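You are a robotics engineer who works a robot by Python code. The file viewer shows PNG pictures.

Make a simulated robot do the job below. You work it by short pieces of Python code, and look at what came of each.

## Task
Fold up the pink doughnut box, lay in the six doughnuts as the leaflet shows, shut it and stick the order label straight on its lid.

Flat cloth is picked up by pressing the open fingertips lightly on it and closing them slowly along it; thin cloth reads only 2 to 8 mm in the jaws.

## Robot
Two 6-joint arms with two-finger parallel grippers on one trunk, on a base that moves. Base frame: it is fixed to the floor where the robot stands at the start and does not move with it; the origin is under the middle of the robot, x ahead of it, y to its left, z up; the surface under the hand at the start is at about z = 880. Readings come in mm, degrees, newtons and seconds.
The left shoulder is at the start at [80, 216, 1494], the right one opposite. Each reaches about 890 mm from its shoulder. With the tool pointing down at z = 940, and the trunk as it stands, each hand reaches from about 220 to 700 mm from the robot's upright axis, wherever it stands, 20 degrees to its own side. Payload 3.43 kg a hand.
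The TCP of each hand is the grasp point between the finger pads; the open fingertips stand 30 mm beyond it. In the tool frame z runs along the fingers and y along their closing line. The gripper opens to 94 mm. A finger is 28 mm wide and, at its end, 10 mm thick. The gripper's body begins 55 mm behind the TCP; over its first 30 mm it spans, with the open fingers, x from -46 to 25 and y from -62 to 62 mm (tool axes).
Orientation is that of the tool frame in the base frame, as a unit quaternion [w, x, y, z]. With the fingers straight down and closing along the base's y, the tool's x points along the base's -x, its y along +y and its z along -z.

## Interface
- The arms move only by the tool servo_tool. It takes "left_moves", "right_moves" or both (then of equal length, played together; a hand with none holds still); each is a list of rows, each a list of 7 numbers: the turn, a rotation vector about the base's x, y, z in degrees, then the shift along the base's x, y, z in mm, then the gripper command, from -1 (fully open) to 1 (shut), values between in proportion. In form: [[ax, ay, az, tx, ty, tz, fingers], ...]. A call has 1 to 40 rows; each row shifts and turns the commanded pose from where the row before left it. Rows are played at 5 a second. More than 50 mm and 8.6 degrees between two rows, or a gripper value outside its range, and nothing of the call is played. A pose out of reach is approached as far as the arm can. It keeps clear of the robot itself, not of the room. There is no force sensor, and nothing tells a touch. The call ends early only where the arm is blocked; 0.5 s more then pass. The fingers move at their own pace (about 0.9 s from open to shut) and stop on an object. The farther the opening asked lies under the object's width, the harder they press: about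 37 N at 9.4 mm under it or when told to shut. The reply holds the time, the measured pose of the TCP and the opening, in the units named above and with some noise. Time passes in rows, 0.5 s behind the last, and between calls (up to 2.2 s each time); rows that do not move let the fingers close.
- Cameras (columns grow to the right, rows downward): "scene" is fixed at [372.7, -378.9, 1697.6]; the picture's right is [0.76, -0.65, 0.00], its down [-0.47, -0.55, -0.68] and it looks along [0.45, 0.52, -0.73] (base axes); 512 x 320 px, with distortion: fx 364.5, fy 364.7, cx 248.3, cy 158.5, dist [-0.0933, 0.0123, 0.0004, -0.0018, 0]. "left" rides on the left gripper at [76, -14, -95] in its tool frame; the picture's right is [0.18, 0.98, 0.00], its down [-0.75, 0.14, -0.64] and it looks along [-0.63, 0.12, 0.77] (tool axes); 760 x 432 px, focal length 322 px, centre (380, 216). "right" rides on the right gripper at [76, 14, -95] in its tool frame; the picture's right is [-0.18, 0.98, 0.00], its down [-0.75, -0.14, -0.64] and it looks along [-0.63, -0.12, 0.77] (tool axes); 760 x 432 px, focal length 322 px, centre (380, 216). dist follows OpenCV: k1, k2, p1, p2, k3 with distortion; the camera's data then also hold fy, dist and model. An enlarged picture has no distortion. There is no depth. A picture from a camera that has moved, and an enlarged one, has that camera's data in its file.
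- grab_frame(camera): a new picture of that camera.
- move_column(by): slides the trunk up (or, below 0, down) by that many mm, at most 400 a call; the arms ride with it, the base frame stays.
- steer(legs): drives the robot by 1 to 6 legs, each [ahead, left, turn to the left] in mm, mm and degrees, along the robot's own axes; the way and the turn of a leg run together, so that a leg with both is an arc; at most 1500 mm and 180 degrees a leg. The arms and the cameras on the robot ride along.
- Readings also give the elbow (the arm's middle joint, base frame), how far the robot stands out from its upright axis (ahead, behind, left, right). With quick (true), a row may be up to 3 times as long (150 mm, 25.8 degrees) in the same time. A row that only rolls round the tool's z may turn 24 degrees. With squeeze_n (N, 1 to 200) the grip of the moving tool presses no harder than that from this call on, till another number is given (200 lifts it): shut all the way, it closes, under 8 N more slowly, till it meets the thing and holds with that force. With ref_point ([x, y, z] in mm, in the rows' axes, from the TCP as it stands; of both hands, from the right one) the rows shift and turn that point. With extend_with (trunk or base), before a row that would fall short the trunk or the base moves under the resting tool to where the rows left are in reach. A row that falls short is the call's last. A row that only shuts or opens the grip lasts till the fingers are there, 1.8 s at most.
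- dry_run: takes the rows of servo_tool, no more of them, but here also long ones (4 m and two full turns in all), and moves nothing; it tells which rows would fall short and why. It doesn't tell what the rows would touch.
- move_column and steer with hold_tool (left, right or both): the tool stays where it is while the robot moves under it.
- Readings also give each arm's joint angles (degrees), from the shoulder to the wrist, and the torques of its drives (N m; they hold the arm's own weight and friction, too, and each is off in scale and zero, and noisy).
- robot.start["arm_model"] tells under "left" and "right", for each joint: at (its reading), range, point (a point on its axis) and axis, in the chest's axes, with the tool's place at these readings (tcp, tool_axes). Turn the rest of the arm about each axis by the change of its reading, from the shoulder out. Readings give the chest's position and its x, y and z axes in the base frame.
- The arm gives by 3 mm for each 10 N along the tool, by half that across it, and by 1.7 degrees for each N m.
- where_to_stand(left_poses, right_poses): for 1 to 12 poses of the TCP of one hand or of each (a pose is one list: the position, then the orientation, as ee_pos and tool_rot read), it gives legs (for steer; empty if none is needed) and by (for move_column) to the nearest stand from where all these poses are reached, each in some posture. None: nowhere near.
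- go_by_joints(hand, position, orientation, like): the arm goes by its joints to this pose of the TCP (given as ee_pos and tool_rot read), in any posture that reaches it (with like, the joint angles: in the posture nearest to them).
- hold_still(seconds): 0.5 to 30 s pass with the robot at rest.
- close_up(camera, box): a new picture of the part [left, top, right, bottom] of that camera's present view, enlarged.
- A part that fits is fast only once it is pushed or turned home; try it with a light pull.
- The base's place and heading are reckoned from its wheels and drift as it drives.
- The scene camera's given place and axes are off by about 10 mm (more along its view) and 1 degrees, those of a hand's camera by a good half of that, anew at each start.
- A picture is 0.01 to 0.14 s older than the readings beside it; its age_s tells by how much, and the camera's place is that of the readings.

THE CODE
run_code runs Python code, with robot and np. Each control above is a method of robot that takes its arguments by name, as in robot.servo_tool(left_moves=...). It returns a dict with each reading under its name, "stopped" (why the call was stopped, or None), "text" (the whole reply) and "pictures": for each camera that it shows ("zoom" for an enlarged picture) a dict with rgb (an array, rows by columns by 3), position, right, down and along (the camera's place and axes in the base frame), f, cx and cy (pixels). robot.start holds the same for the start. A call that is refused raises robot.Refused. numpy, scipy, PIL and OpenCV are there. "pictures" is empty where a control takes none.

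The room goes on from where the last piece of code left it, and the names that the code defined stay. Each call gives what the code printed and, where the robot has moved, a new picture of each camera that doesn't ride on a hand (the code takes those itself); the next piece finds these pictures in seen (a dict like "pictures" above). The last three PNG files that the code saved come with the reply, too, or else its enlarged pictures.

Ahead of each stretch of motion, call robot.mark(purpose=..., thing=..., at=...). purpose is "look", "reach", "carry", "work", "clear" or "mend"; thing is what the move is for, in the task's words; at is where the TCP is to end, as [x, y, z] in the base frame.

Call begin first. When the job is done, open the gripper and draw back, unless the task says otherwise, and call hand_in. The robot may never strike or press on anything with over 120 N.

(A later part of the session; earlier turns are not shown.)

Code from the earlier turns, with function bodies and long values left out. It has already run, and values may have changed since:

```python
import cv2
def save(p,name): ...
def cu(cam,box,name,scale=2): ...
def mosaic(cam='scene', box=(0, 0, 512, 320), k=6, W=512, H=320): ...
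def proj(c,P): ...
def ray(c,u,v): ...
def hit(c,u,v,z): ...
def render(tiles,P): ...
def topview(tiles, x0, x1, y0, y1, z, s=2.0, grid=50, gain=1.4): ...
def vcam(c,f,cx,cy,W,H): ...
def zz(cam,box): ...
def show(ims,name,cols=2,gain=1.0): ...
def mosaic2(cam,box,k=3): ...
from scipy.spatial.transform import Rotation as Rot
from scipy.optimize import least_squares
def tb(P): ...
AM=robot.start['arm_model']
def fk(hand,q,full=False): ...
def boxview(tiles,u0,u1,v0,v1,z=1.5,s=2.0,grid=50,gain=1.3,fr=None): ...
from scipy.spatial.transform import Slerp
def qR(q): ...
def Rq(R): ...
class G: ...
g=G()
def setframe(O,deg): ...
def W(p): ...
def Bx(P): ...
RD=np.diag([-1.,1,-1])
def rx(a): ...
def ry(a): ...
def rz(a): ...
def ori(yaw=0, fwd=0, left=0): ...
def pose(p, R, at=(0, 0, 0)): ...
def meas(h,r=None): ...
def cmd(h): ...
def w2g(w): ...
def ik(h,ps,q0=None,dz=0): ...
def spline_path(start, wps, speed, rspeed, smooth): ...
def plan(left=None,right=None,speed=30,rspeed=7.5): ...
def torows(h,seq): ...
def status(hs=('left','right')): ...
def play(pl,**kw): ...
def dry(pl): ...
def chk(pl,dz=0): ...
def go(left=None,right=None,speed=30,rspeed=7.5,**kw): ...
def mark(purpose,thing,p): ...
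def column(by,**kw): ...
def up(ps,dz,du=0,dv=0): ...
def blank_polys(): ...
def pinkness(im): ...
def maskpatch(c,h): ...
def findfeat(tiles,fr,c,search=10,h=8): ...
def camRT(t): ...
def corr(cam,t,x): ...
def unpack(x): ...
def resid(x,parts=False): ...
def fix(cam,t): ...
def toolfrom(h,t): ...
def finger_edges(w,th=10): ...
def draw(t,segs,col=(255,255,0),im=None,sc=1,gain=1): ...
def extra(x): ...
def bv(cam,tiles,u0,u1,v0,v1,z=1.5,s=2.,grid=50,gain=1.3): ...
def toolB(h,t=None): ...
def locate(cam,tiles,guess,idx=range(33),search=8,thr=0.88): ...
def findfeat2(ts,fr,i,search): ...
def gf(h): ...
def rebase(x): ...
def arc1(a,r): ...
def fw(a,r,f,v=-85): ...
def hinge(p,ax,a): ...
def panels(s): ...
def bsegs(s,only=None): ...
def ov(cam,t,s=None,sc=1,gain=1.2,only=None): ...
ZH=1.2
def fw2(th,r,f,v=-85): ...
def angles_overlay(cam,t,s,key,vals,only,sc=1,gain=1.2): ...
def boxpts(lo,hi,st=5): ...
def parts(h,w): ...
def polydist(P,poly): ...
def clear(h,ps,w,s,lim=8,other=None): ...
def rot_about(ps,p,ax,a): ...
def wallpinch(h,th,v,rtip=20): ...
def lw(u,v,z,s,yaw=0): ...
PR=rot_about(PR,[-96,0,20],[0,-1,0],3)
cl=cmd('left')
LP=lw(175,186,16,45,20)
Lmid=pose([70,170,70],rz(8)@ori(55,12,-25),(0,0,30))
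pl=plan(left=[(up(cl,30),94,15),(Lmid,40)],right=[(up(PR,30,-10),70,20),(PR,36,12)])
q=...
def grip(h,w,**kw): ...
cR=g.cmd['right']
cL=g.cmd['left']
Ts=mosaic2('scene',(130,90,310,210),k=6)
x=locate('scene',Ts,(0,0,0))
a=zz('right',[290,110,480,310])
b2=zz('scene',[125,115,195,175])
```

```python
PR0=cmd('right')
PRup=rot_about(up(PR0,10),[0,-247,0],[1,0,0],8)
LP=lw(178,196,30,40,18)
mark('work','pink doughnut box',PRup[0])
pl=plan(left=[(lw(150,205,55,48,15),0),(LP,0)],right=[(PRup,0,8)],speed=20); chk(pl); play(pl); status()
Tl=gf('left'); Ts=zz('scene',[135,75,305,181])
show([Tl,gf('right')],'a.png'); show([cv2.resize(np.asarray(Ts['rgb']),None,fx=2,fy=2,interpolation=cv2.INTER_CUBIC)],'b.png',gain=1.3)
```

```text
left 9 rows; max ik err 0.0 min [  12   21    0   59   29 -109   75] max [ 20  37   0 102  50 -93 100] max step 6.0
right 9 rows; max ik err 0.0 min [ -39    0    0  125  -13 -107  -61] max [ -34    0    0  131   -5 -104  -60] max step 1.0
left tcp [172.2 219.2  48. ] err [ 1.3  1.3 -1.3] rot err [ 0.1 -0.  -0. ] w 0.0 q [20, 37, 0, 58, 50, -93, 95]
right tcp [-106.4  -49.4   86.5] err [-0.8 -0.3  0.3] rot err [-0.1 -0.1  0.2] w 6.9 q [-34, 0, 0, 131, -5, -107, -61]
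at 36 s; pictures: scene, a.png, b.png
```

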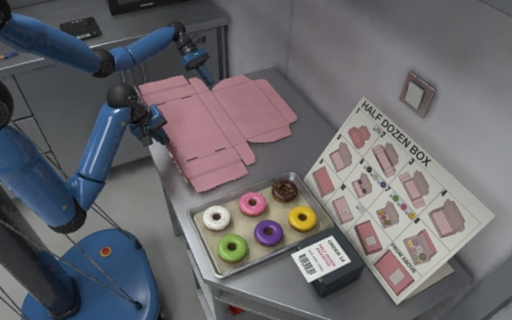

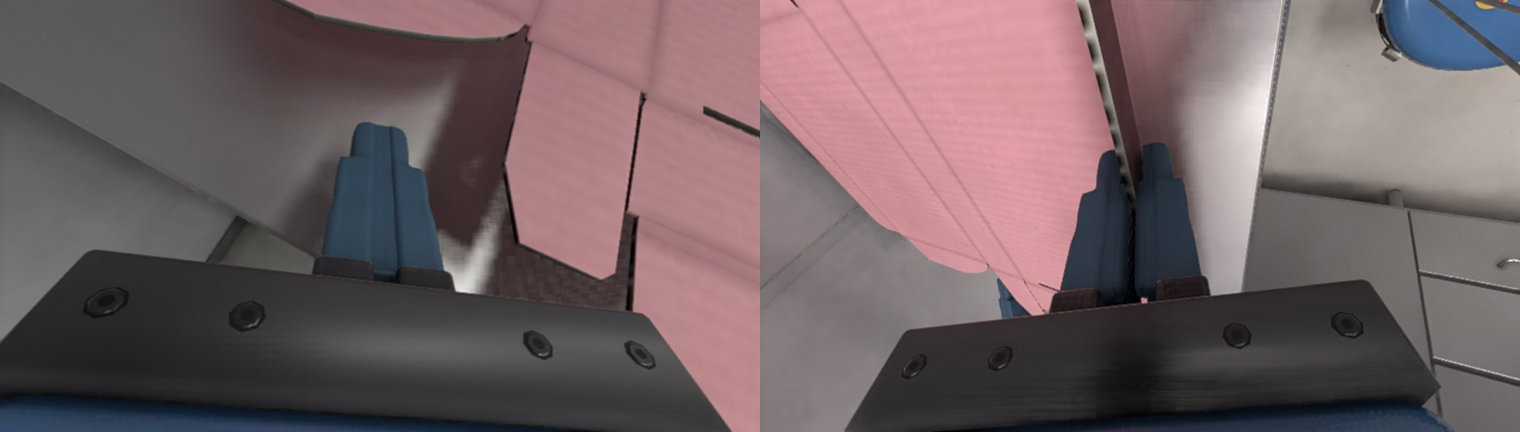

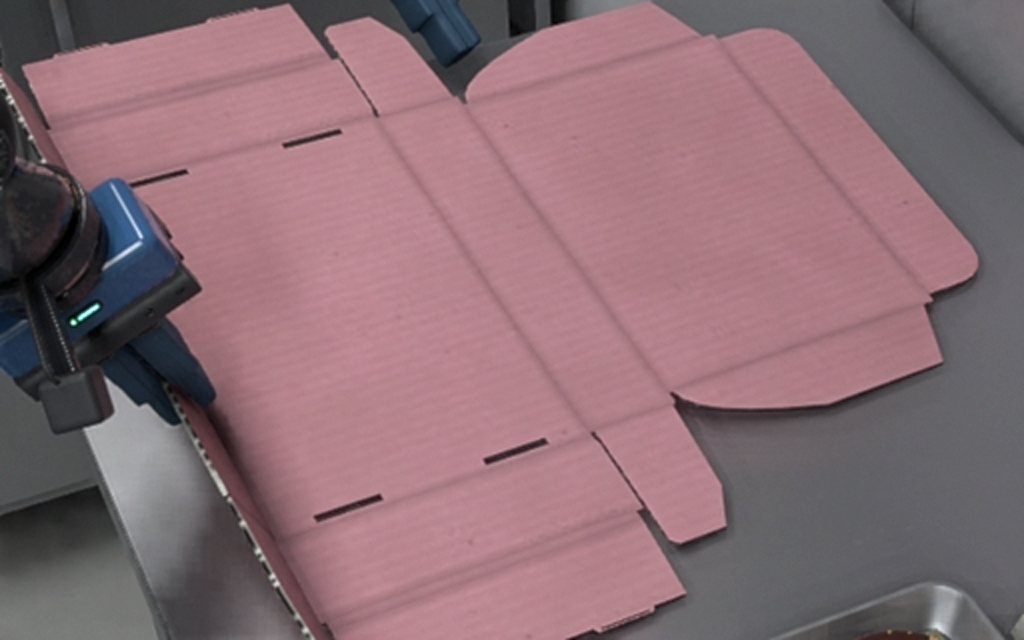

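```python
def ptpos(s,name,uv):
    return panelT(s)[name]@np.array([uv[0],uv[1],ZH+(uv[2] if len(uv)>2 else 0),1.])
def panelT(s):
    a=lambda k: s.get(k,0.); T={}
    T0_=np.eye(4); T0_[:3,:3]=rz(a('yaw'))@ry(a('pitch'))@rx(a('roll')); T0_[:3,3]=[a('u'),a('v'),a('z')]; T['base']=T0_
    T['F']=T0_@hinge([-89.3,0,ZH],[0,1,0],a('F')); T['B']=T0_@hinge([89.3,0,ZH],[0,-1,0],a('B'))
    T['lid']=T['B']@hinge([142.5,0,ZH],[0,-1,0],a('lid')); T['tuck']=T['lid']@hinge([317,0,ZH],[0,-1,0],a('tuck'))
    for n,sv in(('L',1),('R',-1)):
        T['eF'+n]=T['F']@hinge([0,sv*133,ZH],[sv,0,0],a('eF'+n)); T['eB'+n]=T['B']@hinge([0,sv*133,ZH],[sv,0,0],a('eB'+n))
        T['w'+n]=T['lid']@hinge([0,sv*125,ZH],[sv,0,0],a('w'+n)); T['s'+n]=T0_@hinge([0,sv*135.7,ZH],[sv,0,0],a('s'+n))
        T['t'+n]=T['s'+n]@hinge([0,sv*189.5,ZH],[sv,0,0],a('t'+n)); T['i'+n]=T['t'+n]@hinge([0,sv*195.7,ZH],[sv,0,0],a('i'+n))
    return T
def fitpts(obs,keys,s0=None,prior=30):
    # obs: (cam,picture,scale,[(panel,(u,v[,dz]),(px,py)),...])
    s0=dict(s0 or g.s); x0=np.array([s0.get(k,0.) for k in keys],float); O=[(fix(c,t),sc,l) for c,t,sc,l in obs]
    def f(x):
        s={**s0,**dict(zip(keys,x))}; T=panelT(s); e=[]
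        for t,sc,l in O:
            for n,uv,px in l:
                P=W((T[n]@np.array([uv[0],uv[1],ZH+(uv[2] if len(uv)>2 else 0),1.]))[:3])
                e+=list((proj(t,P)-np.array(px)/sc)*((P-t['position'])@t['along'])/t['f'])
        return np.r_[e,(x-x0)/prior]
    r=least_squares(f,x0,loss='soft_l1'); s={**s0,**{k:round(float(v),2) for k,v in zip(keys,r.x)}}
    print({k:s[k] for k in keys},'res',np.round(r.fun[:-len(keys)],1)); return s
s=fitpts([('scene',Ts,2,[('base',(47.3,129.5,1),(312,138)),('base',(47.3,-129.5,1),(516,451)),('base',(-47.3,-129.5,1),(349,508)),('lid',(317.5,125.5,1),(716,35)),('lid',(317.5,-125.5,1),(932,299)),('wR',(295.5,-169,1),(941,363)),('wL',(295.5,169,1),(650,3)),('B',(92.5,133,1),(376,114))]),
 ('left',Tl,1,[('eBL',(136,193.5,1),(505,165)),('eBL',(124.3,218,1),(518,242)),('wL',(218,169,1),(316,15)),('lid',(145,125,1),(527,27))])],['u','v','z','yaw','pitch','roll','B','lid','wL','wR','eBL'])
print(panels(s)['wL'],panels(s)['eBL'])
```

```text
{'u': 2.18, 'v': -2.52, 'z': 39.16, 'yaw': 0.37, 'pitch': 3.12, 'roll': 7.59, 'B': -3.59, 'lid': 3.95, 'wL': 0.57, 'wR': -0.3, 'eBL': 0.73} res [-0.2 -0.1 -0.5 -0.6 -0.7  0.2 -2.1 -0.1  0.3  0.5  1.3  0.2 -0.8 -1.1  2.7  0.5 -0.6 -0.2  0.1 -0.1  0.4  0.6 -0.5 -1. ]
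[[146.84 122.6   45.67]
 [148.85 128.55  46.42]
 [154.85 136.5   47.26]
 [169.84 147.48  48.1 ]
 [191.83 156.51  48.32]
 [219.81 166.57  48.38]
 [297.22 167.    44.65]
 [312.64 123.53  37.66]] [[ 94.69 129.78  52.66]
 [ 94.88 209.93  64.35]
 [ 98.86 213.95  64.47]
 [126.47 214.36  61.23]
 [138.03 190.29  56.33]
 [142.16 130.48  47.1 ]]
at 36 s; pictures: none, as the robot has not moved
```

```python
g.s=s
LI=lw(195,144,16.5,31,10)
print(clear('left',LI,0,s),ik('left',LI,dz=0))
mark('reach','lid of the box',LI[0])
pl=plan(left=[(lw(192,175,19,34,14),0),(LI,0)],speed=14); chk(pl)
for a,w in pl['left']: print(clear('left',a,w,s,6))
play(pl); status(['left'])
Tl=gf('left')
mark('work','pink doughnut box',PR0[0])
go(right=[(up(PR0,1),0,9)])
show([Tl,gf('left')],'a.png')
```

```text
['f+~wL 4', 'f+~table 4', 'f-~wL 3', 'f-~table 4', 'body~eBL -1'] (array([ 16.83,  47.5 ,   0.  ,  30.93,  58.95, -86.99,  78.3 ]), np.float64(0.00046894713696317506))
left 5 rows; max ik err 0.0 min [ 17  39   0  31  53 -91  78] max [ 20  47   0  53  59 -87  91] max step 7.0
[]
[]
[]
['f+~table 6', 'f-~table 6', 'body~eBL 1']
['f+~wL 4', 'f+~table 4', 'f-~wL 3', 'f-~table 4', 'body~eBL -1']
left tcp [189.8 171.   32.8] err [-0.7  1.7  0.8] rot err [0.  0.4 0.1] w 0.0 q [17, 48, 0, 30, 59, -87, 78]
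right tcp [-105.8  -38.6   48.4] err [-0.2  0.5 -0.4] rot err [-0.  -0.4 -0.1] w 7.1 q [-40, 0, 0, 124, -14, -104, -60]
at 39 s; pictures: scene, a.png
```

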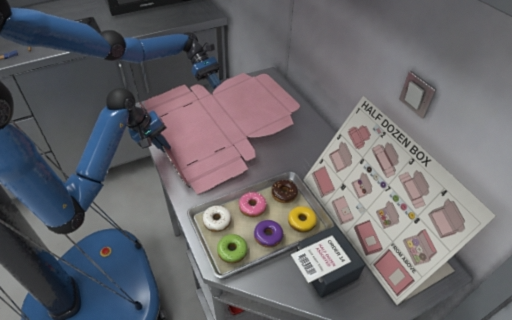

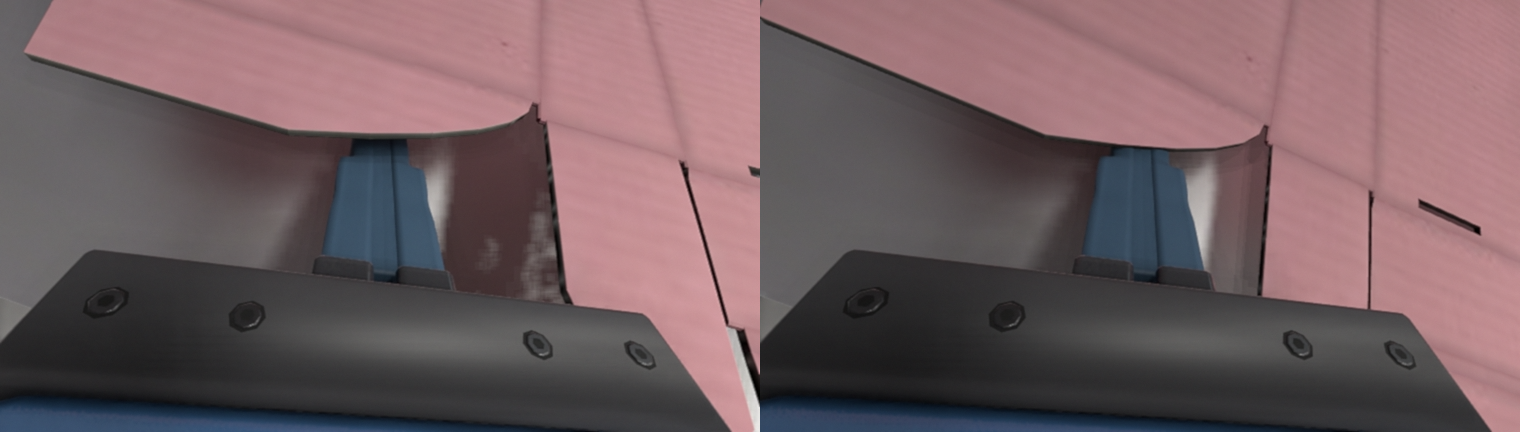

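```python
c=cmd('right'); HR=pose([-10,-28,-7],ori(0,35),(14,0,30))
back=(c[0]-c[1][:,2]*42,ry(-5)@c[1])
wps=[(c,26),(back,34,18),(pose([-60,-34,72],ori(50,32),(0,0,30)),70),(pose([-18,-28,42],ori(5,35),(14,0,30)),94),(up(HR,14),94,14),(HR,94,5)]
pl=plan(right=wps,speed=25); chk(pl)
s1=dict(u=3,v=1,F=70,pitch=-4,z=6,B=8,lid=5,wL=8)
print([clear('right',a,w,s1,4) for a,w in pl['right']])
```

```text
right 21 rows; max ik err 0.0 min [ -43   -1    0  110  -19 -107  -60] max [-36   6   0 132 -14 -84  30] max step 7.0
[[], [], [], [], [], ['f+~F 4'], ['f+~F 1'], ['f+~F -1'], [], [], [], [], [], [], [], [], [], ['f+~base 1', 'f-~base 1'], ['f+~base -1', 'f+~table 3', 'f-~base -1', 'f-~table 3'], ['f+~base -1', 'f+~table -2', 'f-~base -1', 'f-~table -2'], ['f+~base -1', 'f+~table -7', 'f-~base -1', 'f-~table -7']]
at 39 s; pictures: none, as the robot has not moved
```

```python
back=(c[0]-c[1][:,2]*46,ry(-7)@c[1])
wps=[(c,26),(back,30,18),(pose([-90,-36,74],ori(68,34),(0,0,30)),45),(pose([-52,-32,70],ori(35,35),(0,0,30)),75),(pose([-16,-28,40],ori(5,35),(14,0,30)),94),(up(HR,16),94,14),(HR,94,6)]
pl=plan(right=wps,speed=25); chk(pl)
cl_=[clear('right',a,w,s1,5) for a,w in pl['right']]; print(cl_[:-4])
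assert not any(cl_[2:-5])
mark('reach','floor of the box',HR[0])
play(pl,squeeze_n=200); status(); print(g.r['right_joint torques'])
Ts=mosaic2('scene',(130,90,310,210),k=6); x=locate('scene',Ts,(3,1,0),idx=[0,1,2,5,6,7,8,11,16,17,18,21,22,23,24,27])
g.s=dict(u=x[0],v=x[1],yaw=x[2],F=70,B=15,lid=5,wL=5)
show([ov('left',gf('left')),ov('scene',zz('scene',[135,70,305,200]),sc=1.4)],'a.png')
```

```text
right 21 rows; max ik err 0.0 min [ -44   -2    0  110  -22 -106  -60] max [-36   6   0 133 -14 -84  30] max step 7.0
[[], [], [], [], [], [], [], ['f+~F 5'], ['f+~F -0'], [], [], [], [], [], [], [], []]
Traceback (most recent call last):
  File "code38", line 6, in <module>
    assert not any(cl_[2:-5])
           ^^^^^^^^^^^^^^^^^^
AssertionError
at 39 s; pictures: none, as the robot has not moved
```

```python
wps=[(c,26),(back,28,18),(pose([-92,-36,78],ori(70,35),(0,0,30)),30),(pose([-52,-32,76],ori(38,35),(0,0,30)),45),(pose([-16,-28,42],ori(5,35),(14,0,30)),94),(up(HR,16),94,14),(HR,94,6)]
pl=plan(right=wps,speed=25); chk(pl)
cl_=[clear('right',a,w,s1,5) for a,w in pl['right']]; print(cl_[:-4])
assert not any(cl_[2:-5])
mark('reach','floor of the box',HR[0])
play(pl,squeeze_n=200); status(); print(g.r['right_joint torques'])
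Ts=mosaic2('scene',(130,90,310,210),k=6); x=locate('scene',Ts,(3,1,0),idx=[0,1,2,5,6,7,8,11,16,17,18,21,22,23,24,27])
g.s=dict(u=x[0],v=x[1],yaw=x[2],F=70,B=15,lid=5,wL=5)
show([ov('left',gf('left')),ov('scene',zz('scene',[135,70,305,200]),sc=1.4)],'a.png')
```

```text
right 21 rows; max ik err 0.0 min [ -44   -2    0  110  -23 -106  -60] max [-36   7   0 133 -14 -84  30] max step 7.0
[[], [], [], [], [], [], [], [], [], [], [], [], [], [], [], [], []]
left tcp [188.7 170.1  31.1] err [-1.8  0.8 -0.9] rot err [ 0.3  0.1 -0.3] w 0.0 q [17, 48, 0, 30, 59, -87, 78]
right tcp [-14.8 -28.7  34.3] err [ 1.  -0.7  8.6] rot err [ 0.1 -0.9 -0.3] w 94.0 q [-36, 5, 0, 111, -19, -85, 30]
[-1.0, 0.92, 1.66, -2.69, 2.8, -1.7, 0.14]
scene 7 pose [ 7.42 -3.3  -1.67] med 0.20743332801136205
at 44 s; pictures: scene, a.png
```

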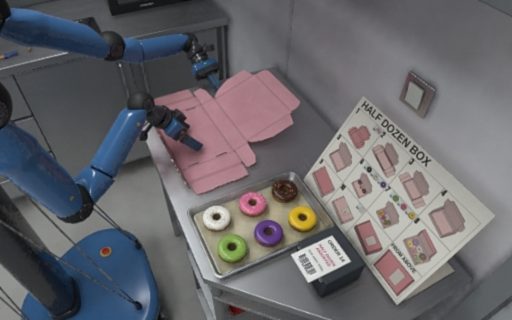

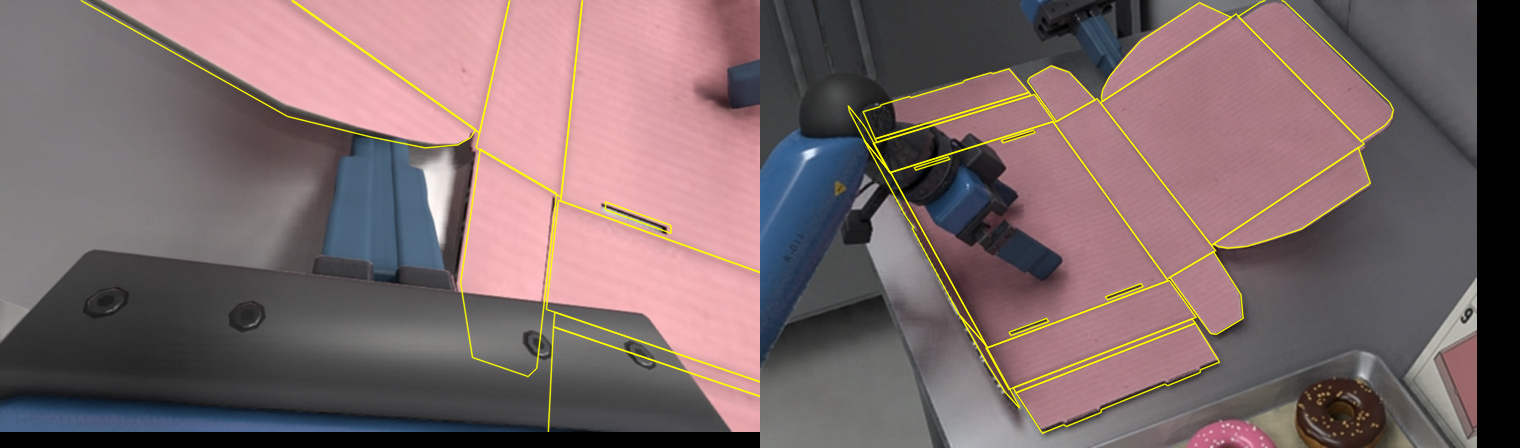

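```python
rebase(x); g.s=dict(F=70)
P3=lw(128,116,46,30)
mark('work','back wall of the box',P3[0])
pl=plan(left=[(lw(180,132,32,30,8),0),(lw(166,116,46,30,3),0),(P3,0)],speed=10); chk(pl); play(pl); status(); print(g.r['left_joint torques'])
g.s=dict(F=70,B=62,lid=5)
show([ov('left',gf('left')),ov('scene',zz('scene',[125,50,305,200]),sc=1.4),ov('right',gf('right'))],'a.png')
```

```text
left 9 rows; max ik err 0.0 min [  14   40    0   28   59 -101   77] max [ 16  49   0  50  59 -87  84] max step 4.0
left tcp [127.3 144.6  63.1] err [-0.7  2.6  2.1] rot err [-0.  -0.   0.2] w 0.0 q [14, 39, 0, 51, 59, -101, 84]
right tcp [-21.5 -24.8  36. ] err [ 0.9  0.6 10.3] rot err [-0. -1. -1.] w 93.2 q [-36, 5, 0, 111, -19, -85, 30]
[-1.03, 23.33, 0.38, 8.15, 1.14, 0.14, -0.16]
at 47 s; pictures: scene, a.png
```

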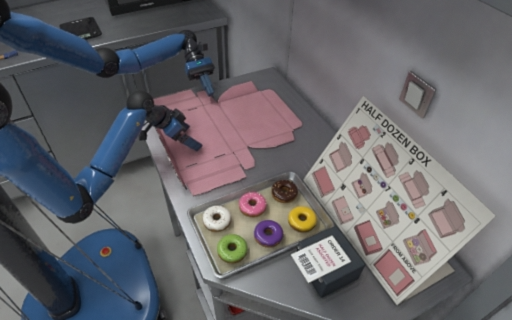

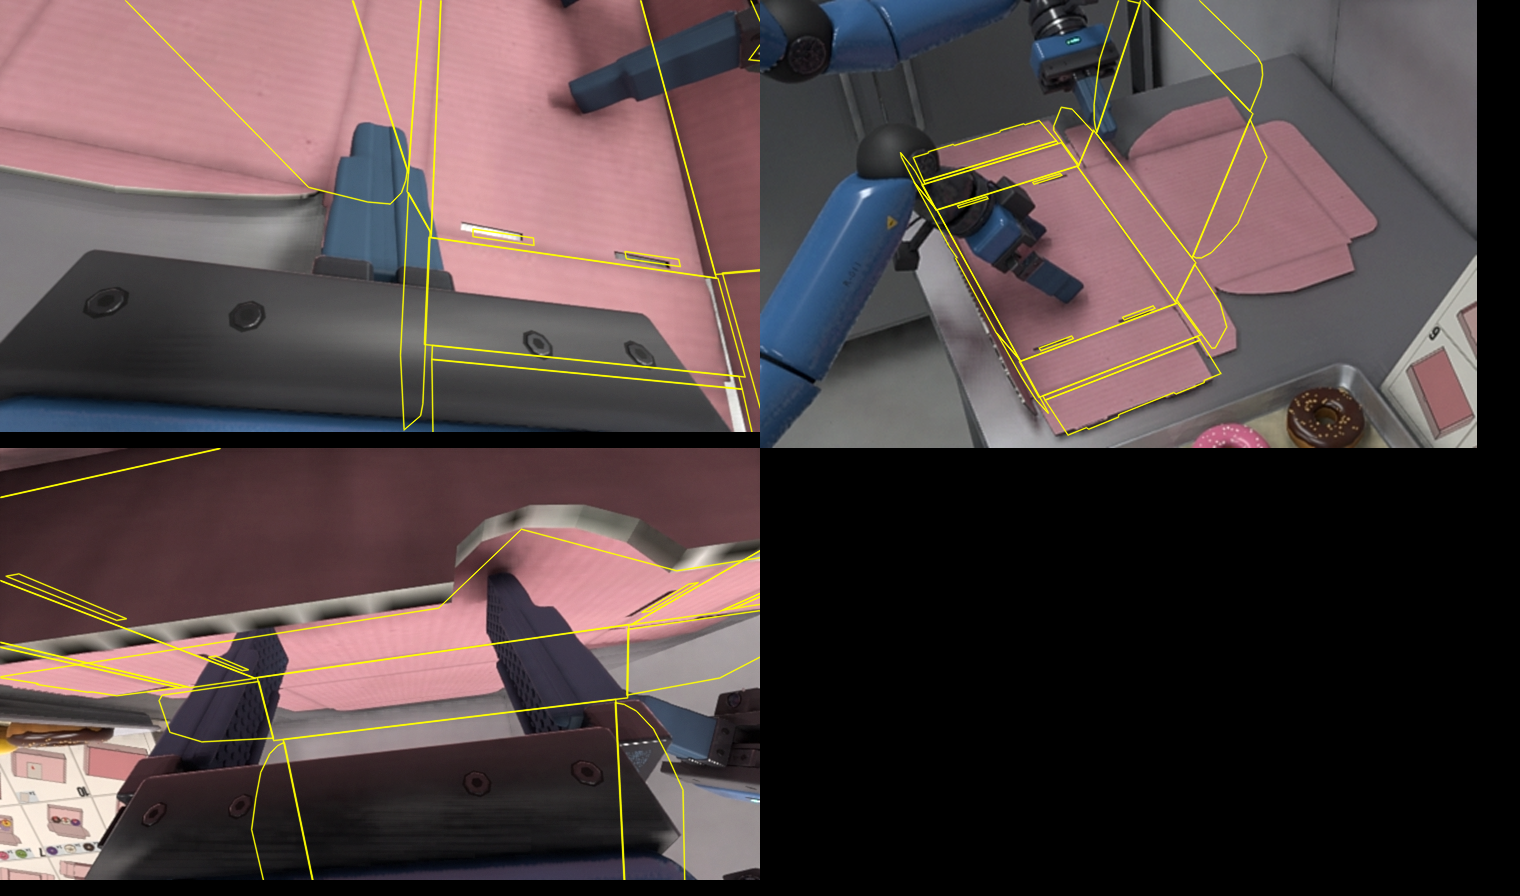

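```python
Tm=mosaic2('scene',(130,70,310,210),k=6); x=locate('scene',Tm,(0,0,-3.5),idx=[0,1,2,3,4,5,6,7,8,11]+list(range(16,25))+[27,28,29,30,31],search=10)
x=locate('scene',Tm,x,idx=[0,1,2,3,4,5,6,7,8,11]+list(range(16,25))+[27,28,29,30,31],search=5)
g.s=dict(u=x[0],v=x[1],yaw=x[2],F=70)
Ts=zz('scene',[195,72,280,125]); Tl=zz('left',[0,100,380,316])
show([angles_overlay('scene',Ts,g.s,'wL',[0,20,30,40,50],['wL','lid'],sc=1.4),angles_overlay('left',Tl,g.s,'wL',[0,20,30,40,50],['wL','lid'])],'a.png')
r=g.r; print(Bx(r['chest position']),g.deg)
```

```text
scene 18 pose [-0.21 -1.53 -2.56] med 0.341782569948629
scene 18 pose [-0.23 -1.57 -2.55] med 0.3412626854130849
[-521.87  -19.69  455.15] -12.445341163223297
at 47 s; pictures: a.png
```

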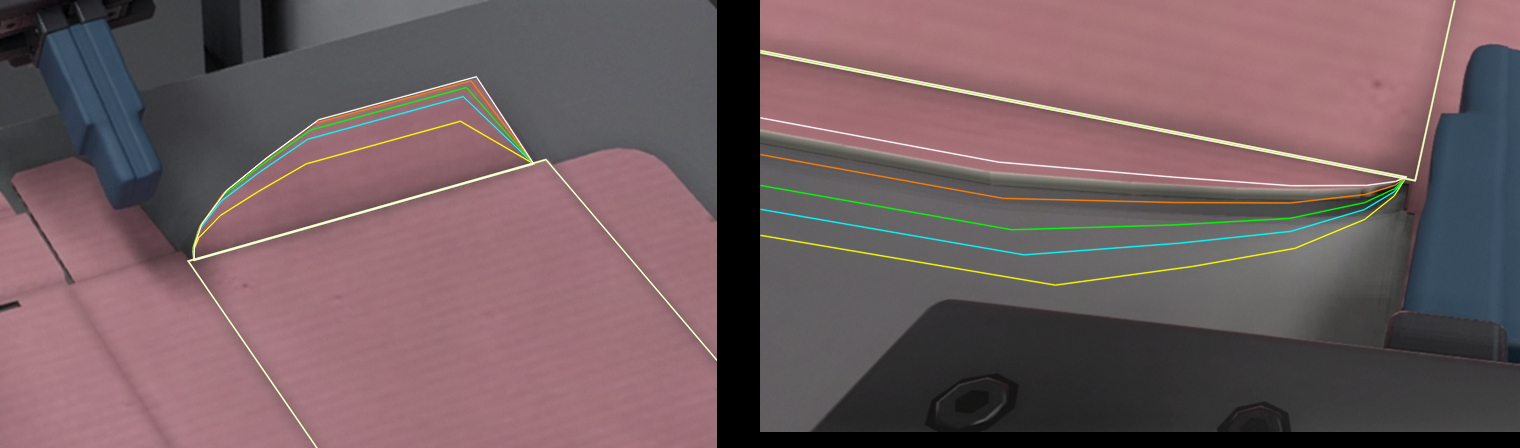

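```python
rebase(x); g.s=dict(F=70,wL=46)
def onpanel(s,name,u,v,zdir,xdir,back=0):
    # fingertip centre at flat point (u,v) of a panel; zdir, xdir in flat axes
    T=panelT(s)[name]; z=np.array(zdir,float); z/=np.linalg.norm(z); xx=np.array(xdir,float); xx-=z*(xx@z); xx/=np.linalg.norm(xx)
    R=T[:3,:3]@np.stack([xx,np.cross(z,xx),z],1); p=(T@[u,v,ZH,1])[:3]
    return pose(p-back*R[:,2],R,(0,0,30))
PSI=np.radians(14)
def wg(B,lid,w,back=0): return onpanel(dict(B=B,lid=lid,wL=w),'wL',237,155,[np.sin(PSI),-np.cos(PSI),0],[1,0,0],back)
seq=[(0,0,46),(15,3,40),(30,5,33),(50,5,24),(70,3,14),(90,0,6),(110,-4,0),(125,-8,-4),(140,-14,-8)]
for dz in (-40,-70):
    q=None
    for ps in (cmd('left'),lw(190,185,80,40,10),wg(0,0,46,30)): q,e=ik('left',ps,q,dz=dz); print('appr',q.round(),round(e,1))
    for B,l,w in seq:
        ps=wg(B,l,w); q,e=ik('left',ps,q,dz=dz); P,A,pts=fk('left',q,True); el=Bx(np.array(g.r['chest position'])+[0,0,dz]+np.array(g.r['chest axes']).T@pts[3])
        print(B,q.round(),round(e,1),'elbow',el.round(),[c for c in clear('left',ps,3,dict(F=70,B=B,lid=l,wL=w),15,other=('right',meas('right'),94)) if not c.startswith('f') ] if dz==-70 else '', clear('right',meas('right'),94,dict(B=B,lid=l,wL=w),10)[4:] if dz==-70 else '')
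print(ik('right',cmd('right'),dz=-70))
```

```text
appr [  14.   39.    0.   58.   61. -105.   90.] 0.0
appr [  16.   53.    0.   45.   51. -100.   91.] 0.0
appr [ 13.  71.   0.   2.  48. -75. 158.] 11.2
0 [ 11.  69.   0.   2.  48. -72. 158.] 3.4 elbow [-99. 247. 322.]  
15 [ 14.  68.   0.   2.  64. -72. 138.] 41.6 elbow [-106.  266.  313.]  
30 [ 17.  65.   0.   2.  79. -78. 117.] 60.2 elbow [-117.  282.  295.]  
50 [ 20.  61.   0.   2.  92. -90.  95.] 62.1 elbow [-129.  292.  274.]  
70 [  20.   59.    0.    2.   96. -103.   79.] 47.8 elbow [-136.  296.  262.]  
90 [  21.   58.    0.    2.   95. -114.   63.] 38.9 elbow [-139.  296.  258.]  
110 [  19.   58.    0.    2.   90. -115.   47.] 59.2 elbow [-137.  289.  255.]  
125 [  19.   57.    0.    2.   84. -115.   33.] 80.7 elbow [-137.  285.  252.]  
140 [  18.   57.    0.    2.   78. -115.   22.] 92.7 elbow [-138.  282.  249.]  
appr [  14.   40.    0.   63.   62. -107.   95.] 0.0
appr [  16.   53.    0.   49.   51. -103.   95.] 0.0
appr [ 13.  73.   0.   2.  47. -78. 160.] 18.4
0 [ 11.  72.   0.   2.  48. -74. 160.] 11.4 elbow [-96. 248. 308.] ['hands 231'] []
15 [ 14.  70.   0.   2.  63. -74. 140.] 50.2 elbow [-102.  267.  299.] ['hands 220'] []
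30 [ 17.  67.   0.   2.  78. -79. 119.] 69.9 elbow [-112.  284.  281.] ['hands 211'] []
50 [ 20.  64.   0.   2.  92. -91.  97.] 73.1 elbow [-124.  294.  259.] ['hands 202'] []
70 [  20.   62.    0.    2.   97. -104.   81.] 59.7 elbow [-130.  297.  247.] ['hands 189'] []
90 [  21.   61.    0.    2.   96. -115.   66.] 51.4 elbow [-132.  298.  242.] ['hands 163'] []
110 [  19.   60.    0.    2.   92. -115.   49.] 72.6 elbow [-131.  289.  239.] ['hands 139'] []
125 [  18.   60.    0.    2.   86. -115.   36.] 94.2 elbow [-130.  284.  236.] ['hands 127'] []
140 [  18.   59.    0.    2.   79. -115.   24.] 107.4 elbow [-131.  281.  233.] ['hands 120'] ['body~lid 7', 'wrist~lid 10', 'wrist~tuck 1']
(array([-35.79,   9.3 ,   0.  , 117.21, -17.98, -95.74,  25.65]), np.float64(3.888989212923936e-05))
at 47 s; pictures: none, as the robot has not moved
```

```python
import copy
AM=copy.deepcopy(AM)
for h in AM: AM[h]['range'][3][0]=16.
for dz in (0,-60):
    q=None
    for ps in (cmd('left'),lw(190,185,80,40,10),wg(0,0,46,25)): q,e=ik('left',ps,q,dz=dz); print('appr',q.round(),round(e,1))
    for B,l,w in seq:
        ps=wg(B,l,w); q,e=ik('left',ps,q,dz=dz); P,A,pts=fk('left',q,True); el=Bx(np.array(g.r['chest position'])+[0,0,dz]+np.array(g.r['chest axes']).T@pts[3])
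        print(B,q.round(),round(e,1),'elbow',el.round(),'wrist',(ps[0]-205*ps[1][:,2]).round(),[c for c in clear('left',ps,3,dict(F=70,B=B,lid=l,wL=w),20) if not c.startswith('f') ] if dz else '')
```

```text
appr [  14.   40.    0.   50.   59. -101.   84.] 0.0
appr [ 16.  54.   0.  36.  50. -95.  85.] 0.0
appr [ 12.  60.   0.  19.  47. -77. 162.] 0.0
0 [ 11.  59.   0.  16.  47. -74. 161.] 6.8 elbow [-119.  242.  304.] wrist [180. 304. 187.] 
15 [ 14.  42.   0.  50.  58. -78. 158.] 0.0 elbow [-183.  243.  210.] wrist [125. 323. 184.] 
30 [ 17.  34.   0.  60.  71. -78. 144.] 0.0 elbow [-219.  246.  178.] wrist [ 86. 341. 165.] 
50 [ 19.  31.   0.  60.  88. -83. 123.] 0.0 elbow [-240.  251.  164.] wrist [ 59. 361. 133.] 
70 [ 21.  33.   0.  52.  99. -95. 102.] 0.0 elbow [-232.  260.  172.] wrist [ 59. 375. 105.] 
90 [  21.   35.    0.   45.  102. -108.   84.] 0.0 elbow [-222.  266.  181.] wrist [ 62. 382.  92.] 
110 [  21.   33.    0.   49.  101. -115.   71.] 12.6 elbow [-233.  261.  171.] wrist [ 61. 383.  87.] 
125 [  20.   28.    0.   58.  100. -115.   64.] 40.9 elbow [-255.  249.  153.] wrist [ 58. 382.  86.] 
140 [  20.   25.    0.   62.   96. -115.   56.] 64.5 elbow [-268.  241.  144.] wrist [ 55. 381.  87.] 
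appr [  14.   39.    0.   61.   62. -106.   93.] 0.0
appr [  16.   53.    0.   48.   51. -102.   94.] 0.0
appr [ 13.  56.   0.  37.  46. -88. 172.] 5.1
0 [ 11.  55.   0.  35.  45. -85. 172.] 0.1 elbow [-131.  240.  221.] wrist [180. 304. 187.] []
15 [ 14.  42.   0.  61.  56. -84. 167.] 0.0 elbow [-183.  243.  151.] wrist [125. 323. 184.] []
30 [ 17.  35.   0.  70.  70. -81. 154.] 0.0 elbow [-217.  247.  120.] wrist [ 86. 341. 165.] []
50 [ 19.  31.   0.  71.  87. -83. 134.] 0.0 elbow [-240.  251.  104.] wrist [ 59. 361. 133.] []
70 [ 21.  31.   0.  65. 100. -93. 114.] 0.0 elbow [-238.  257.  106.] wrist [ 59. 375. 105.] []
90 [  21.   33.    0.   60.  105. -105.   97.] 0.0 elbow [-233.  261.  111.] wrist [ 62. 382.  92.] []
110 [  21.   33.    0.   60.  106. -115.   83.] 0.0 elbow [-234.  262.  111.] wrist [ 61. 383.  87.] []
125 [  21.   28.    0.   68.  105. -115.   76.] 29.0 elbow [-254.  251.   94.] wrist [ 58. 382.  86.] []
140 [  20.   25.    0.   73.  103. -115.   68.] 55.3 elbow [-269.  242.   83.] wrist [ 55. 381.  87.] []
at 47 s; pictures: none, as the robot has not moved
```

```python
PSI=np.radians(17.5)
def wg(B,lid,w,back=0,side=0):
    ps=onpanel(dict(B=B,lid=lid,wL=w),'wL',229,154,[np.sin(PSI),-np.cos(PSI),0],[1,0,0],back); return (ps[0]+side*ps[1][:,1],ps[1])
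seq=[(0,0,46),(15,4,42),(30,7,36),(50,8,30),(70,6,24),(90,2,20),(110,-3,18),(125,-7,18),(140,-13,18)]
def tableclear(h,ps,w):
    P=np.vstack([p@ps[1].T+ps[0] for k,p in parts(h,w).items() if not k.startswith('f')]); Q=(g.O+P@g.B.T-g.TO)@g.TB
    dv=np.maximum(Q[:,1]-279,0); du=np.maximum(-146-Q[:,0],0); return np.sqrt(dv**2+du**2+np.maximum(Q[:,2],0)**2).min()
q=None
for ps in (cmd('left'),lw(190,185,80,40,10),wg(0,0,46,25)): q,e=ik('left',ps,q); print('appr',q.round(),round(e,1))
for B,l,w in seq:
    ps=wg(B,l,w); q,e=ik('left',ps,q); P,A,pts=fk('left',q,True); el=Bx(np.array(g.r['chest position'])+np.array(g.r['chest axes']).T@pts[3])
    print(B,q.round(),round(e,1),'elbow',el.round(),'wrist',(ps[0]-205*ps[1][:,2]).round(),[c for c in clear('left',ps,3,dict(F=70,B=B,lid=l,wL=w),20) if not c.startswith('f') and 'table' not in c],round(tableclear('left',ps,3)))
print(clear('left',wg(0,0,46),20,g.s),(g.O-g.TO)@g.TB)
pl=plan(left=[(pose([150,150,70],rz(8)@rx(-52)@rz(60)@RD,(0,0,30)),10),(wg(0,0,46,45),22),(wg(0,0,46,22),22,12)],speed=20)
```

```text
appr [  14.   40.    0.   50.   59. -101.   84.] 0.0
appr [ 16.  54.   0.  36.  50. -95.  85.] 0.0
appr [ 13.  48.   0.  41.  46. -82. 170.] 0.0
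0 [ 11.  50.   0.  33.  47. -77. 167.] 0.0 elbow [-147.  237.  254.] wrist [158. 301. 183.] [] 37
15 [ 13.  36.   0.  60.  56. -76. 161.] 0.0 elbow [-209.  235.  183.] wrist [101. 313. 180.] [] 54
30 [ 16.  28.   0.  68.  72. -73. 144.] 0.0 elbow [-247.  236.  155.] wrist [ 58. 330. 156.] [] 63
50 [ 19.  23.   0.  70.  89. -76. 121.] 0.0 elbow [-276.  236.  138.] wrist [ 25. 344. 122.] [] 70
70 [ 21.  22.   0.  66. 102. -85. 101.] 0.0 elbow [-283.  239.  135.] wrist [ 11. 356.  91.] [] 64
90 [ 22.  22.   0.  62. 108. -95.  84.] 0.0 elbow [-286.  242.  134.] wrist [  2. 363.  67.] [] 51
110 [  23.   22.    0.   59.  110. -104.   68.] 0.0 elbow [-290.  243.  133.] wrist [ -8. 366.  43.] [] 32
125 [  23.   21.    0.   55.  111. -110.   55.] 0.0 elbow [-292.  243.  132.] wrist [-18. 366.  22.] ['body~iL 14'] 15
140 [  23.   21.    0.   51.  110. -115.   43.] 3.7 elbow [-292.  244.  132.] wrist [-23. 366.   1.] ['body~tL 16', 'body~iL -1', 'wrist~iL 14'] 0
['f-~table 5'] [ 0.04 27.79  0.  ]
at 47 s; pictures: none, as the robot has not moved
```

```python
def mix(a,b_,t,d=(0,0,0)):
    R=Slerp([0,1],Rot.from_matrix([a[1],b_[1]]))(t).as_matrix(); return (a[0]*(1-t)+b_[0]*t+np.array(d,float),R)
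m=meas('left'); c=cmd('left'); offL=np.array([0.5,-1.3,-0.4])
def o_(ps,off): return (ps[0]+off,ps[1])
pre=o_(wg(0,0,46,21),offL)
pl=plan(left=[(mix(c,pre,0.35,(-8,22,12)),8),(mix(c,pre,0.75,(-8,14,12)),20),(pre,24)],speed=20); chk(pl)
print([clear('left',a,w,g.s,6) for a,w in pl['left']])
mark('mend','lid of the box',wg(0,0,46)[0])
play(pl); status(['left']); print(toolB('left')[0]-wg(0,0,46,21)[0])
t=zz('left',[250,40,520,194]); P,R=toolfrom('left',t)
show([ov('left',gf('left')),ov('left',t,gain=1.4),ov('scene',zz('scene',[190,60,275,113]),sc=1.4)],'a.png')
```

```text
left 12 rows; max ik err 0.0 min [  12   40    0   40   46 -100   91] max [ 17  48   0  52  59 -81 169] max step 7.0
[[], [], [], [], [], [], [], [], [], [], [], []]
left tcp [214.1 176.5  57.1] err [-0.  -1.1  0.4] rot err [-0.  -0.1 -0.1] w 23.9 q [12, 48, 0, 40, 46, -81, 170]
[ 1.35 -1.63 -0.05]
at 50 s; pictures: scene, a.png
```

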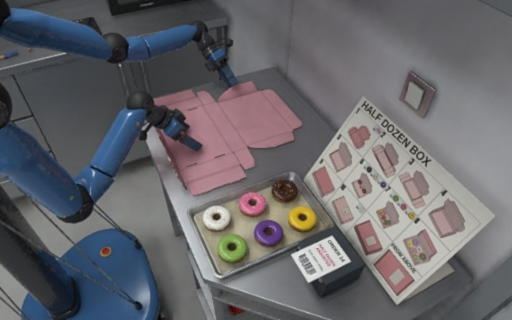

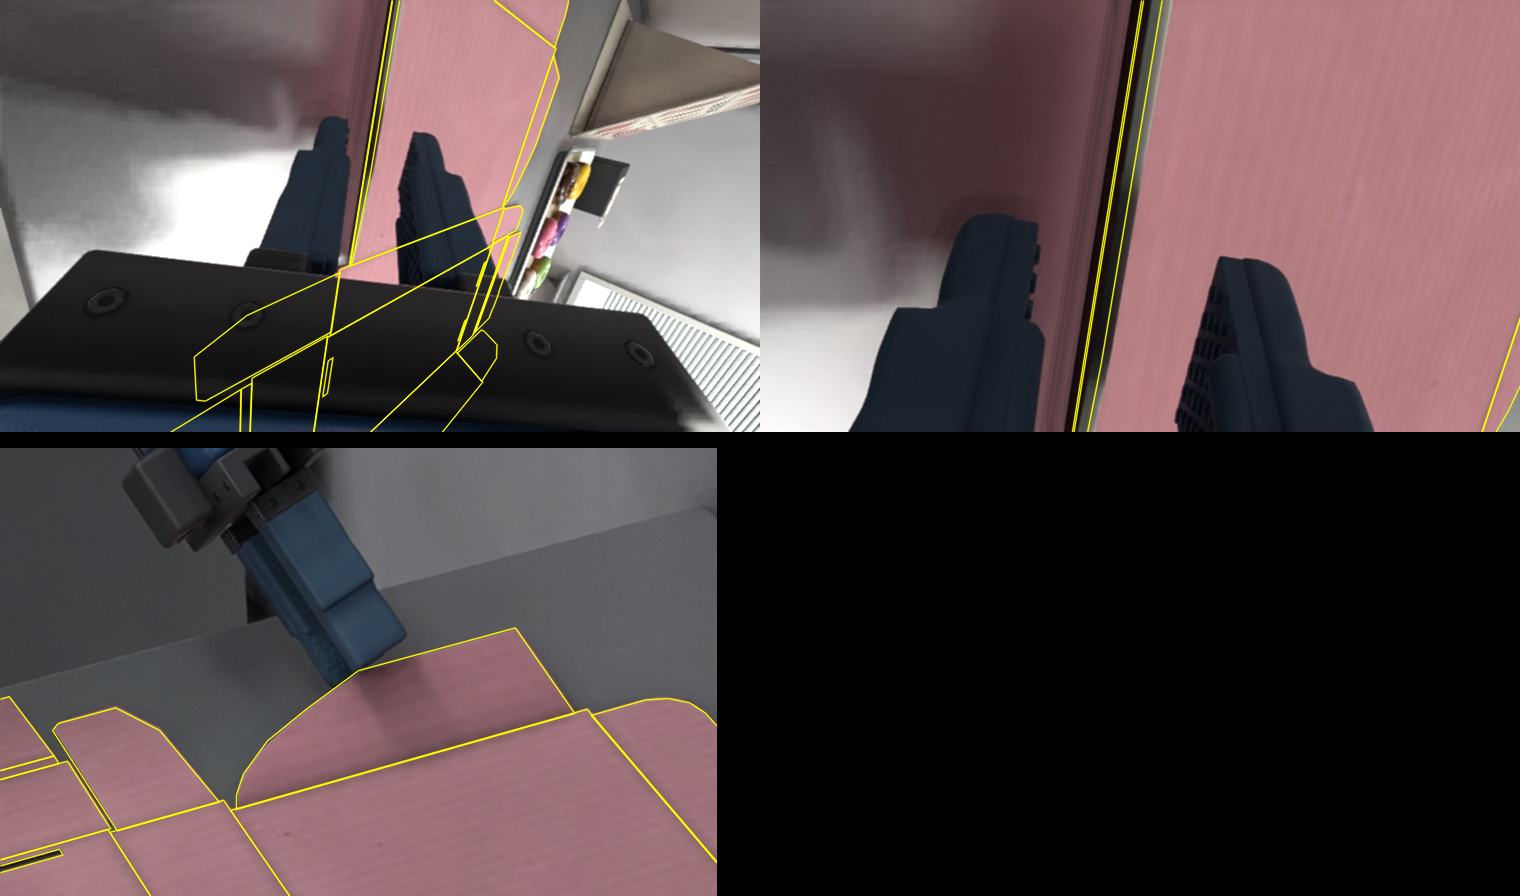

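```python
offL=np.array([-0.7,0.3,0.0])
go(left=[(o_(wg(0,0,46),offL),18,8)])
grip('left',0,squeeze_n=200)
ims=[zz('left',[250,40,520,194])]
mark('work','back wall of the box',wg(70,6,24)[0])
go(left=[(o_(wg(*a),offL),0) for a in[(7,2,44),(15,4,42),(30,7,36),(40,8,33),(50,8,30),(60,7,27),(70,6,24)]],speed=14,rspeed=5.5)
print(g.r['left_joint torques'])
g.s=dict(F=70,B=70,lid=6,wL=24)
show(ims+[ov('left',gf('left')),ov('scene',zz('scene',[115,30,305,200]),sc=1.4),ov('right',gf('right'))],'a.png')
```

```text
left tcp [218.6 163.8  43.1] err [-0.7 -1.5  0.4] rot err [ 0.3  0.  -0.2] w 18.1 q [11, 50, 0, 34, 46, -77, 167]
left width 1.8
left tcp [105.1 179.4 132.8] err [2.3 1.5 0.7] rot err [0.2 0.3 0.1] w 1.8 q [21, 22, 0, 67, 101, -85, 101]
[-1.77, 23.53, 1.27, 11.58, 3.4, -0.17, -0.15]
at 57 s; pictures: scene, a.png
```

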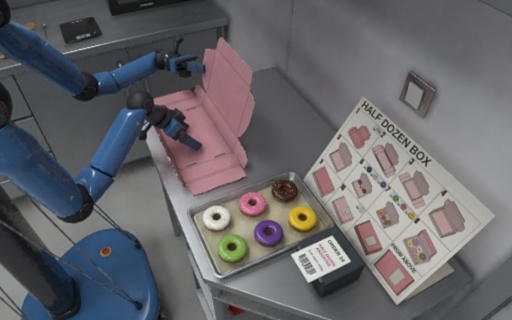

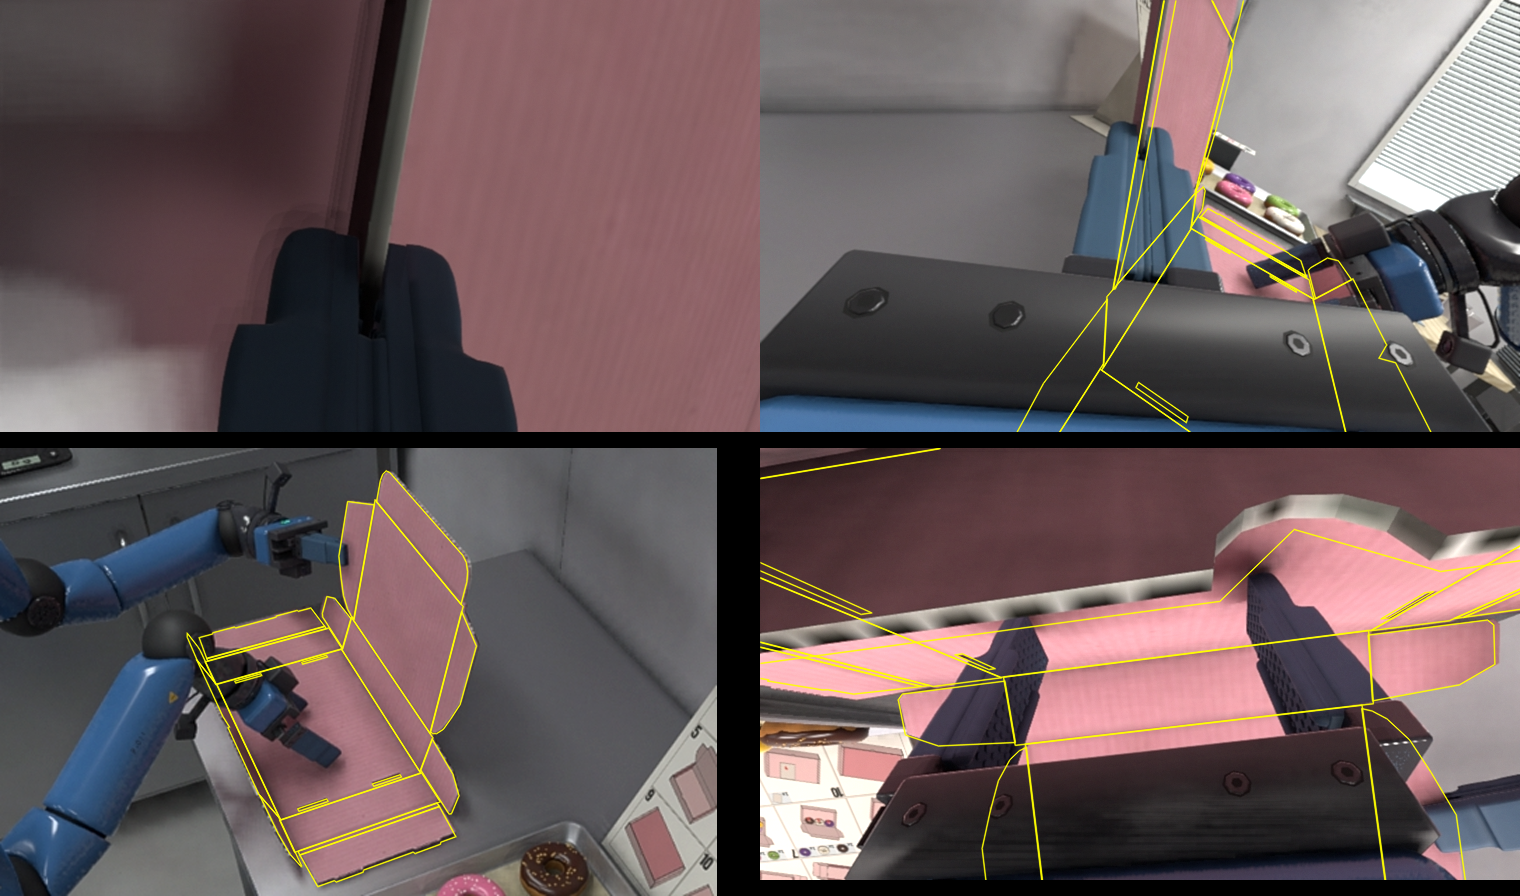

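```python
offL=np.array([-1.8,-0.4,0.0])
mark('work','back wall of the box',wg(136,-18,16)[0])
go(left=[(o_(wg(*a),offL),0) for a in[(80,3,22),(90,0,20),(100,-3,19),(110,-7,18),(120,-11,17)]],speed=14,rspeed=5.5)
print(g.r['left_joint torques'],g.r['right_joint torques'])
g.s=dict(F=66,B=120,lid=-11,wL=17)
Ts=zz('scene',[115,30,305,200])
show([ov('left',gf('left')),ov('scene',Ts,sc=1.4),ov('right',gf('right')),ov('scene',zz('scene',[180,130,265,190]),sc=1.4)],'a.png')
```

```text
left tcp [ 20.3 183.  117.8] err [0.5 3.3 2.7] rot err [ 0.2 -1.2  1. ] w 1.8 q [23, 20, 0, 60, 110, -106, 65]
[-3.96, 15.74, 0.92, 8.76, 1.65, -2.15, 0.28] [1.89, 2.52, 1.55, -2.26, 0.93, -0.76, 0.29]
at 59 s; pictures: scene, a.png
```

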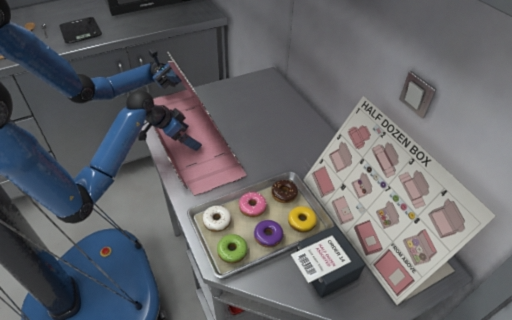

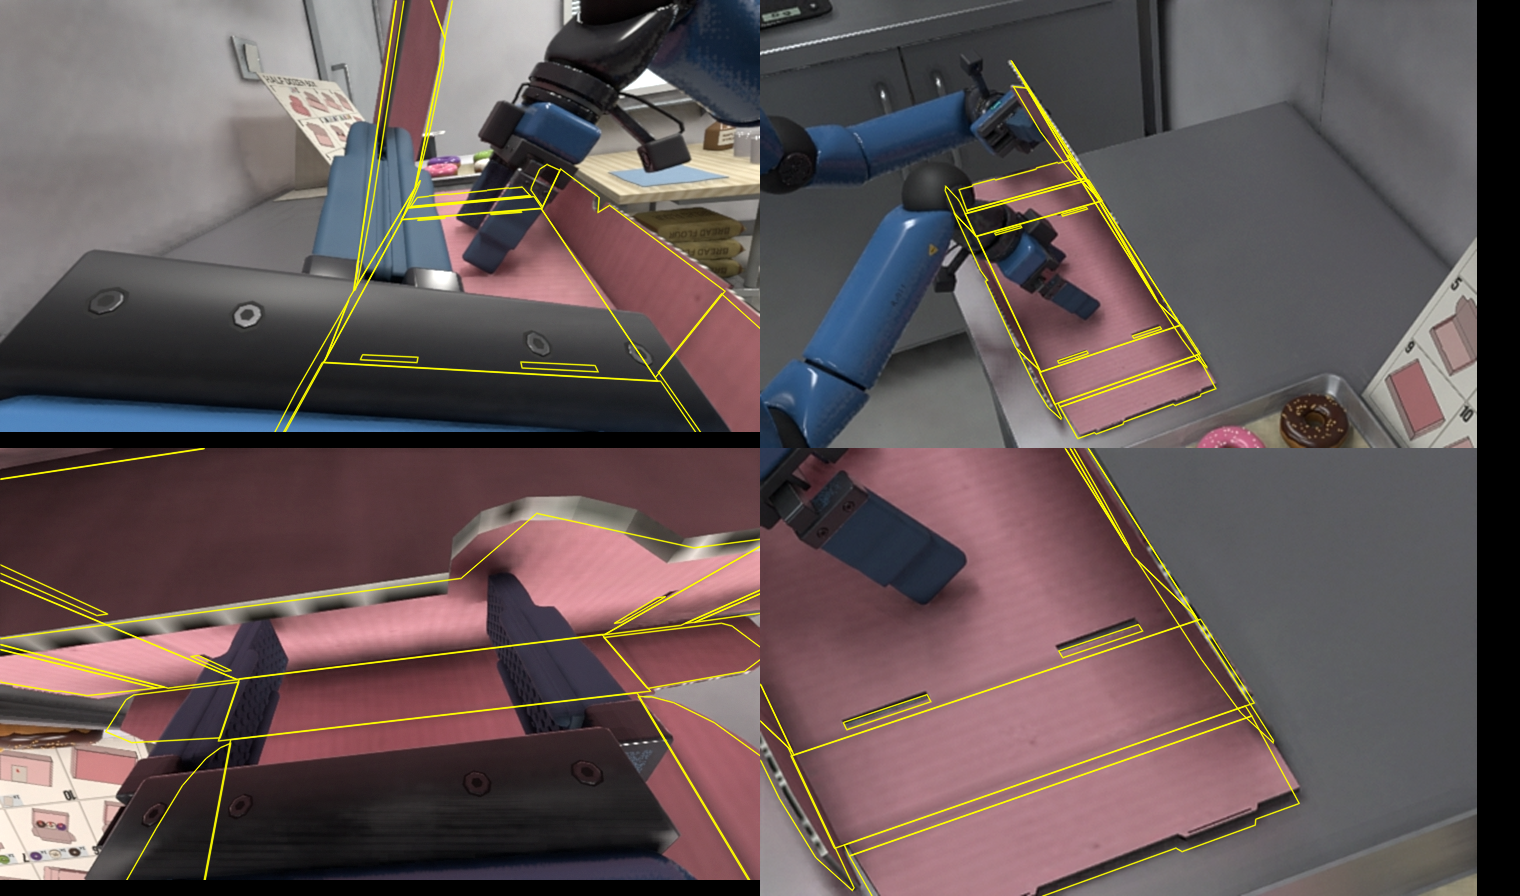

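```python
offL=np.array([-1.8,-1.0,-1.0])
print(tableclear('left',wg(138,-19,15),2),clear('left',wg(138,-19,15),2,dict(B=138,lid=-19,wL=15),15))
go(left=[(o_(wg(*a),offL),0) for a in[(129,-15,16),(138,-19,15)]],speed=10,rspeed=5.5)
print(g.r['left_joint torques'],g.r['right_joint torques'])
g.r=robot.hold_still(seconds=3); print(g.r['left_joint torques']); status(['left'])
g.s=dict(F=68,B=135,lid=-15,wL=17)
Ts=zz('scene',[115,30,305,200])
show([ov('left',gf('left')),ov('scene',Ts,sc=1.4),ov('right',gf('right')),ov('scene',zz('scene',[180,130,265,190]),sc=1.4)],'a.png')
```

```text
10.598081331532132 ['f+~wL -0', 'f-~wL -0', 'body~iL 10', 'body~table 1', 'wrist~table -39']
left tcp [ -3.1 183.6 102.9] err [-0.5  3.9  6.5] rot err [-0.1 -2.1  1.2] w 2.0 q [24, 22, 0, 55, 109, -113, 52]
[-3.33, 11.51, 0.86, 5.92, -0.23, -1.23, 0.74] [1.85, 2.36, 1.67, -1.7, 0.76, -1.29, 0.3]
[-3.16, 12.74, 1.16, 6.21, -0.05, -1.42, 0.73]
left tcp [ -3.  183.6 102.9] err [-0.4  4.   6.5] rot err [-0.1 -2.1  1.2] w 2.0 q [24, 22, 0, 55, 109, -113, 52]
at 63 s; pictures: scene, a.png
```

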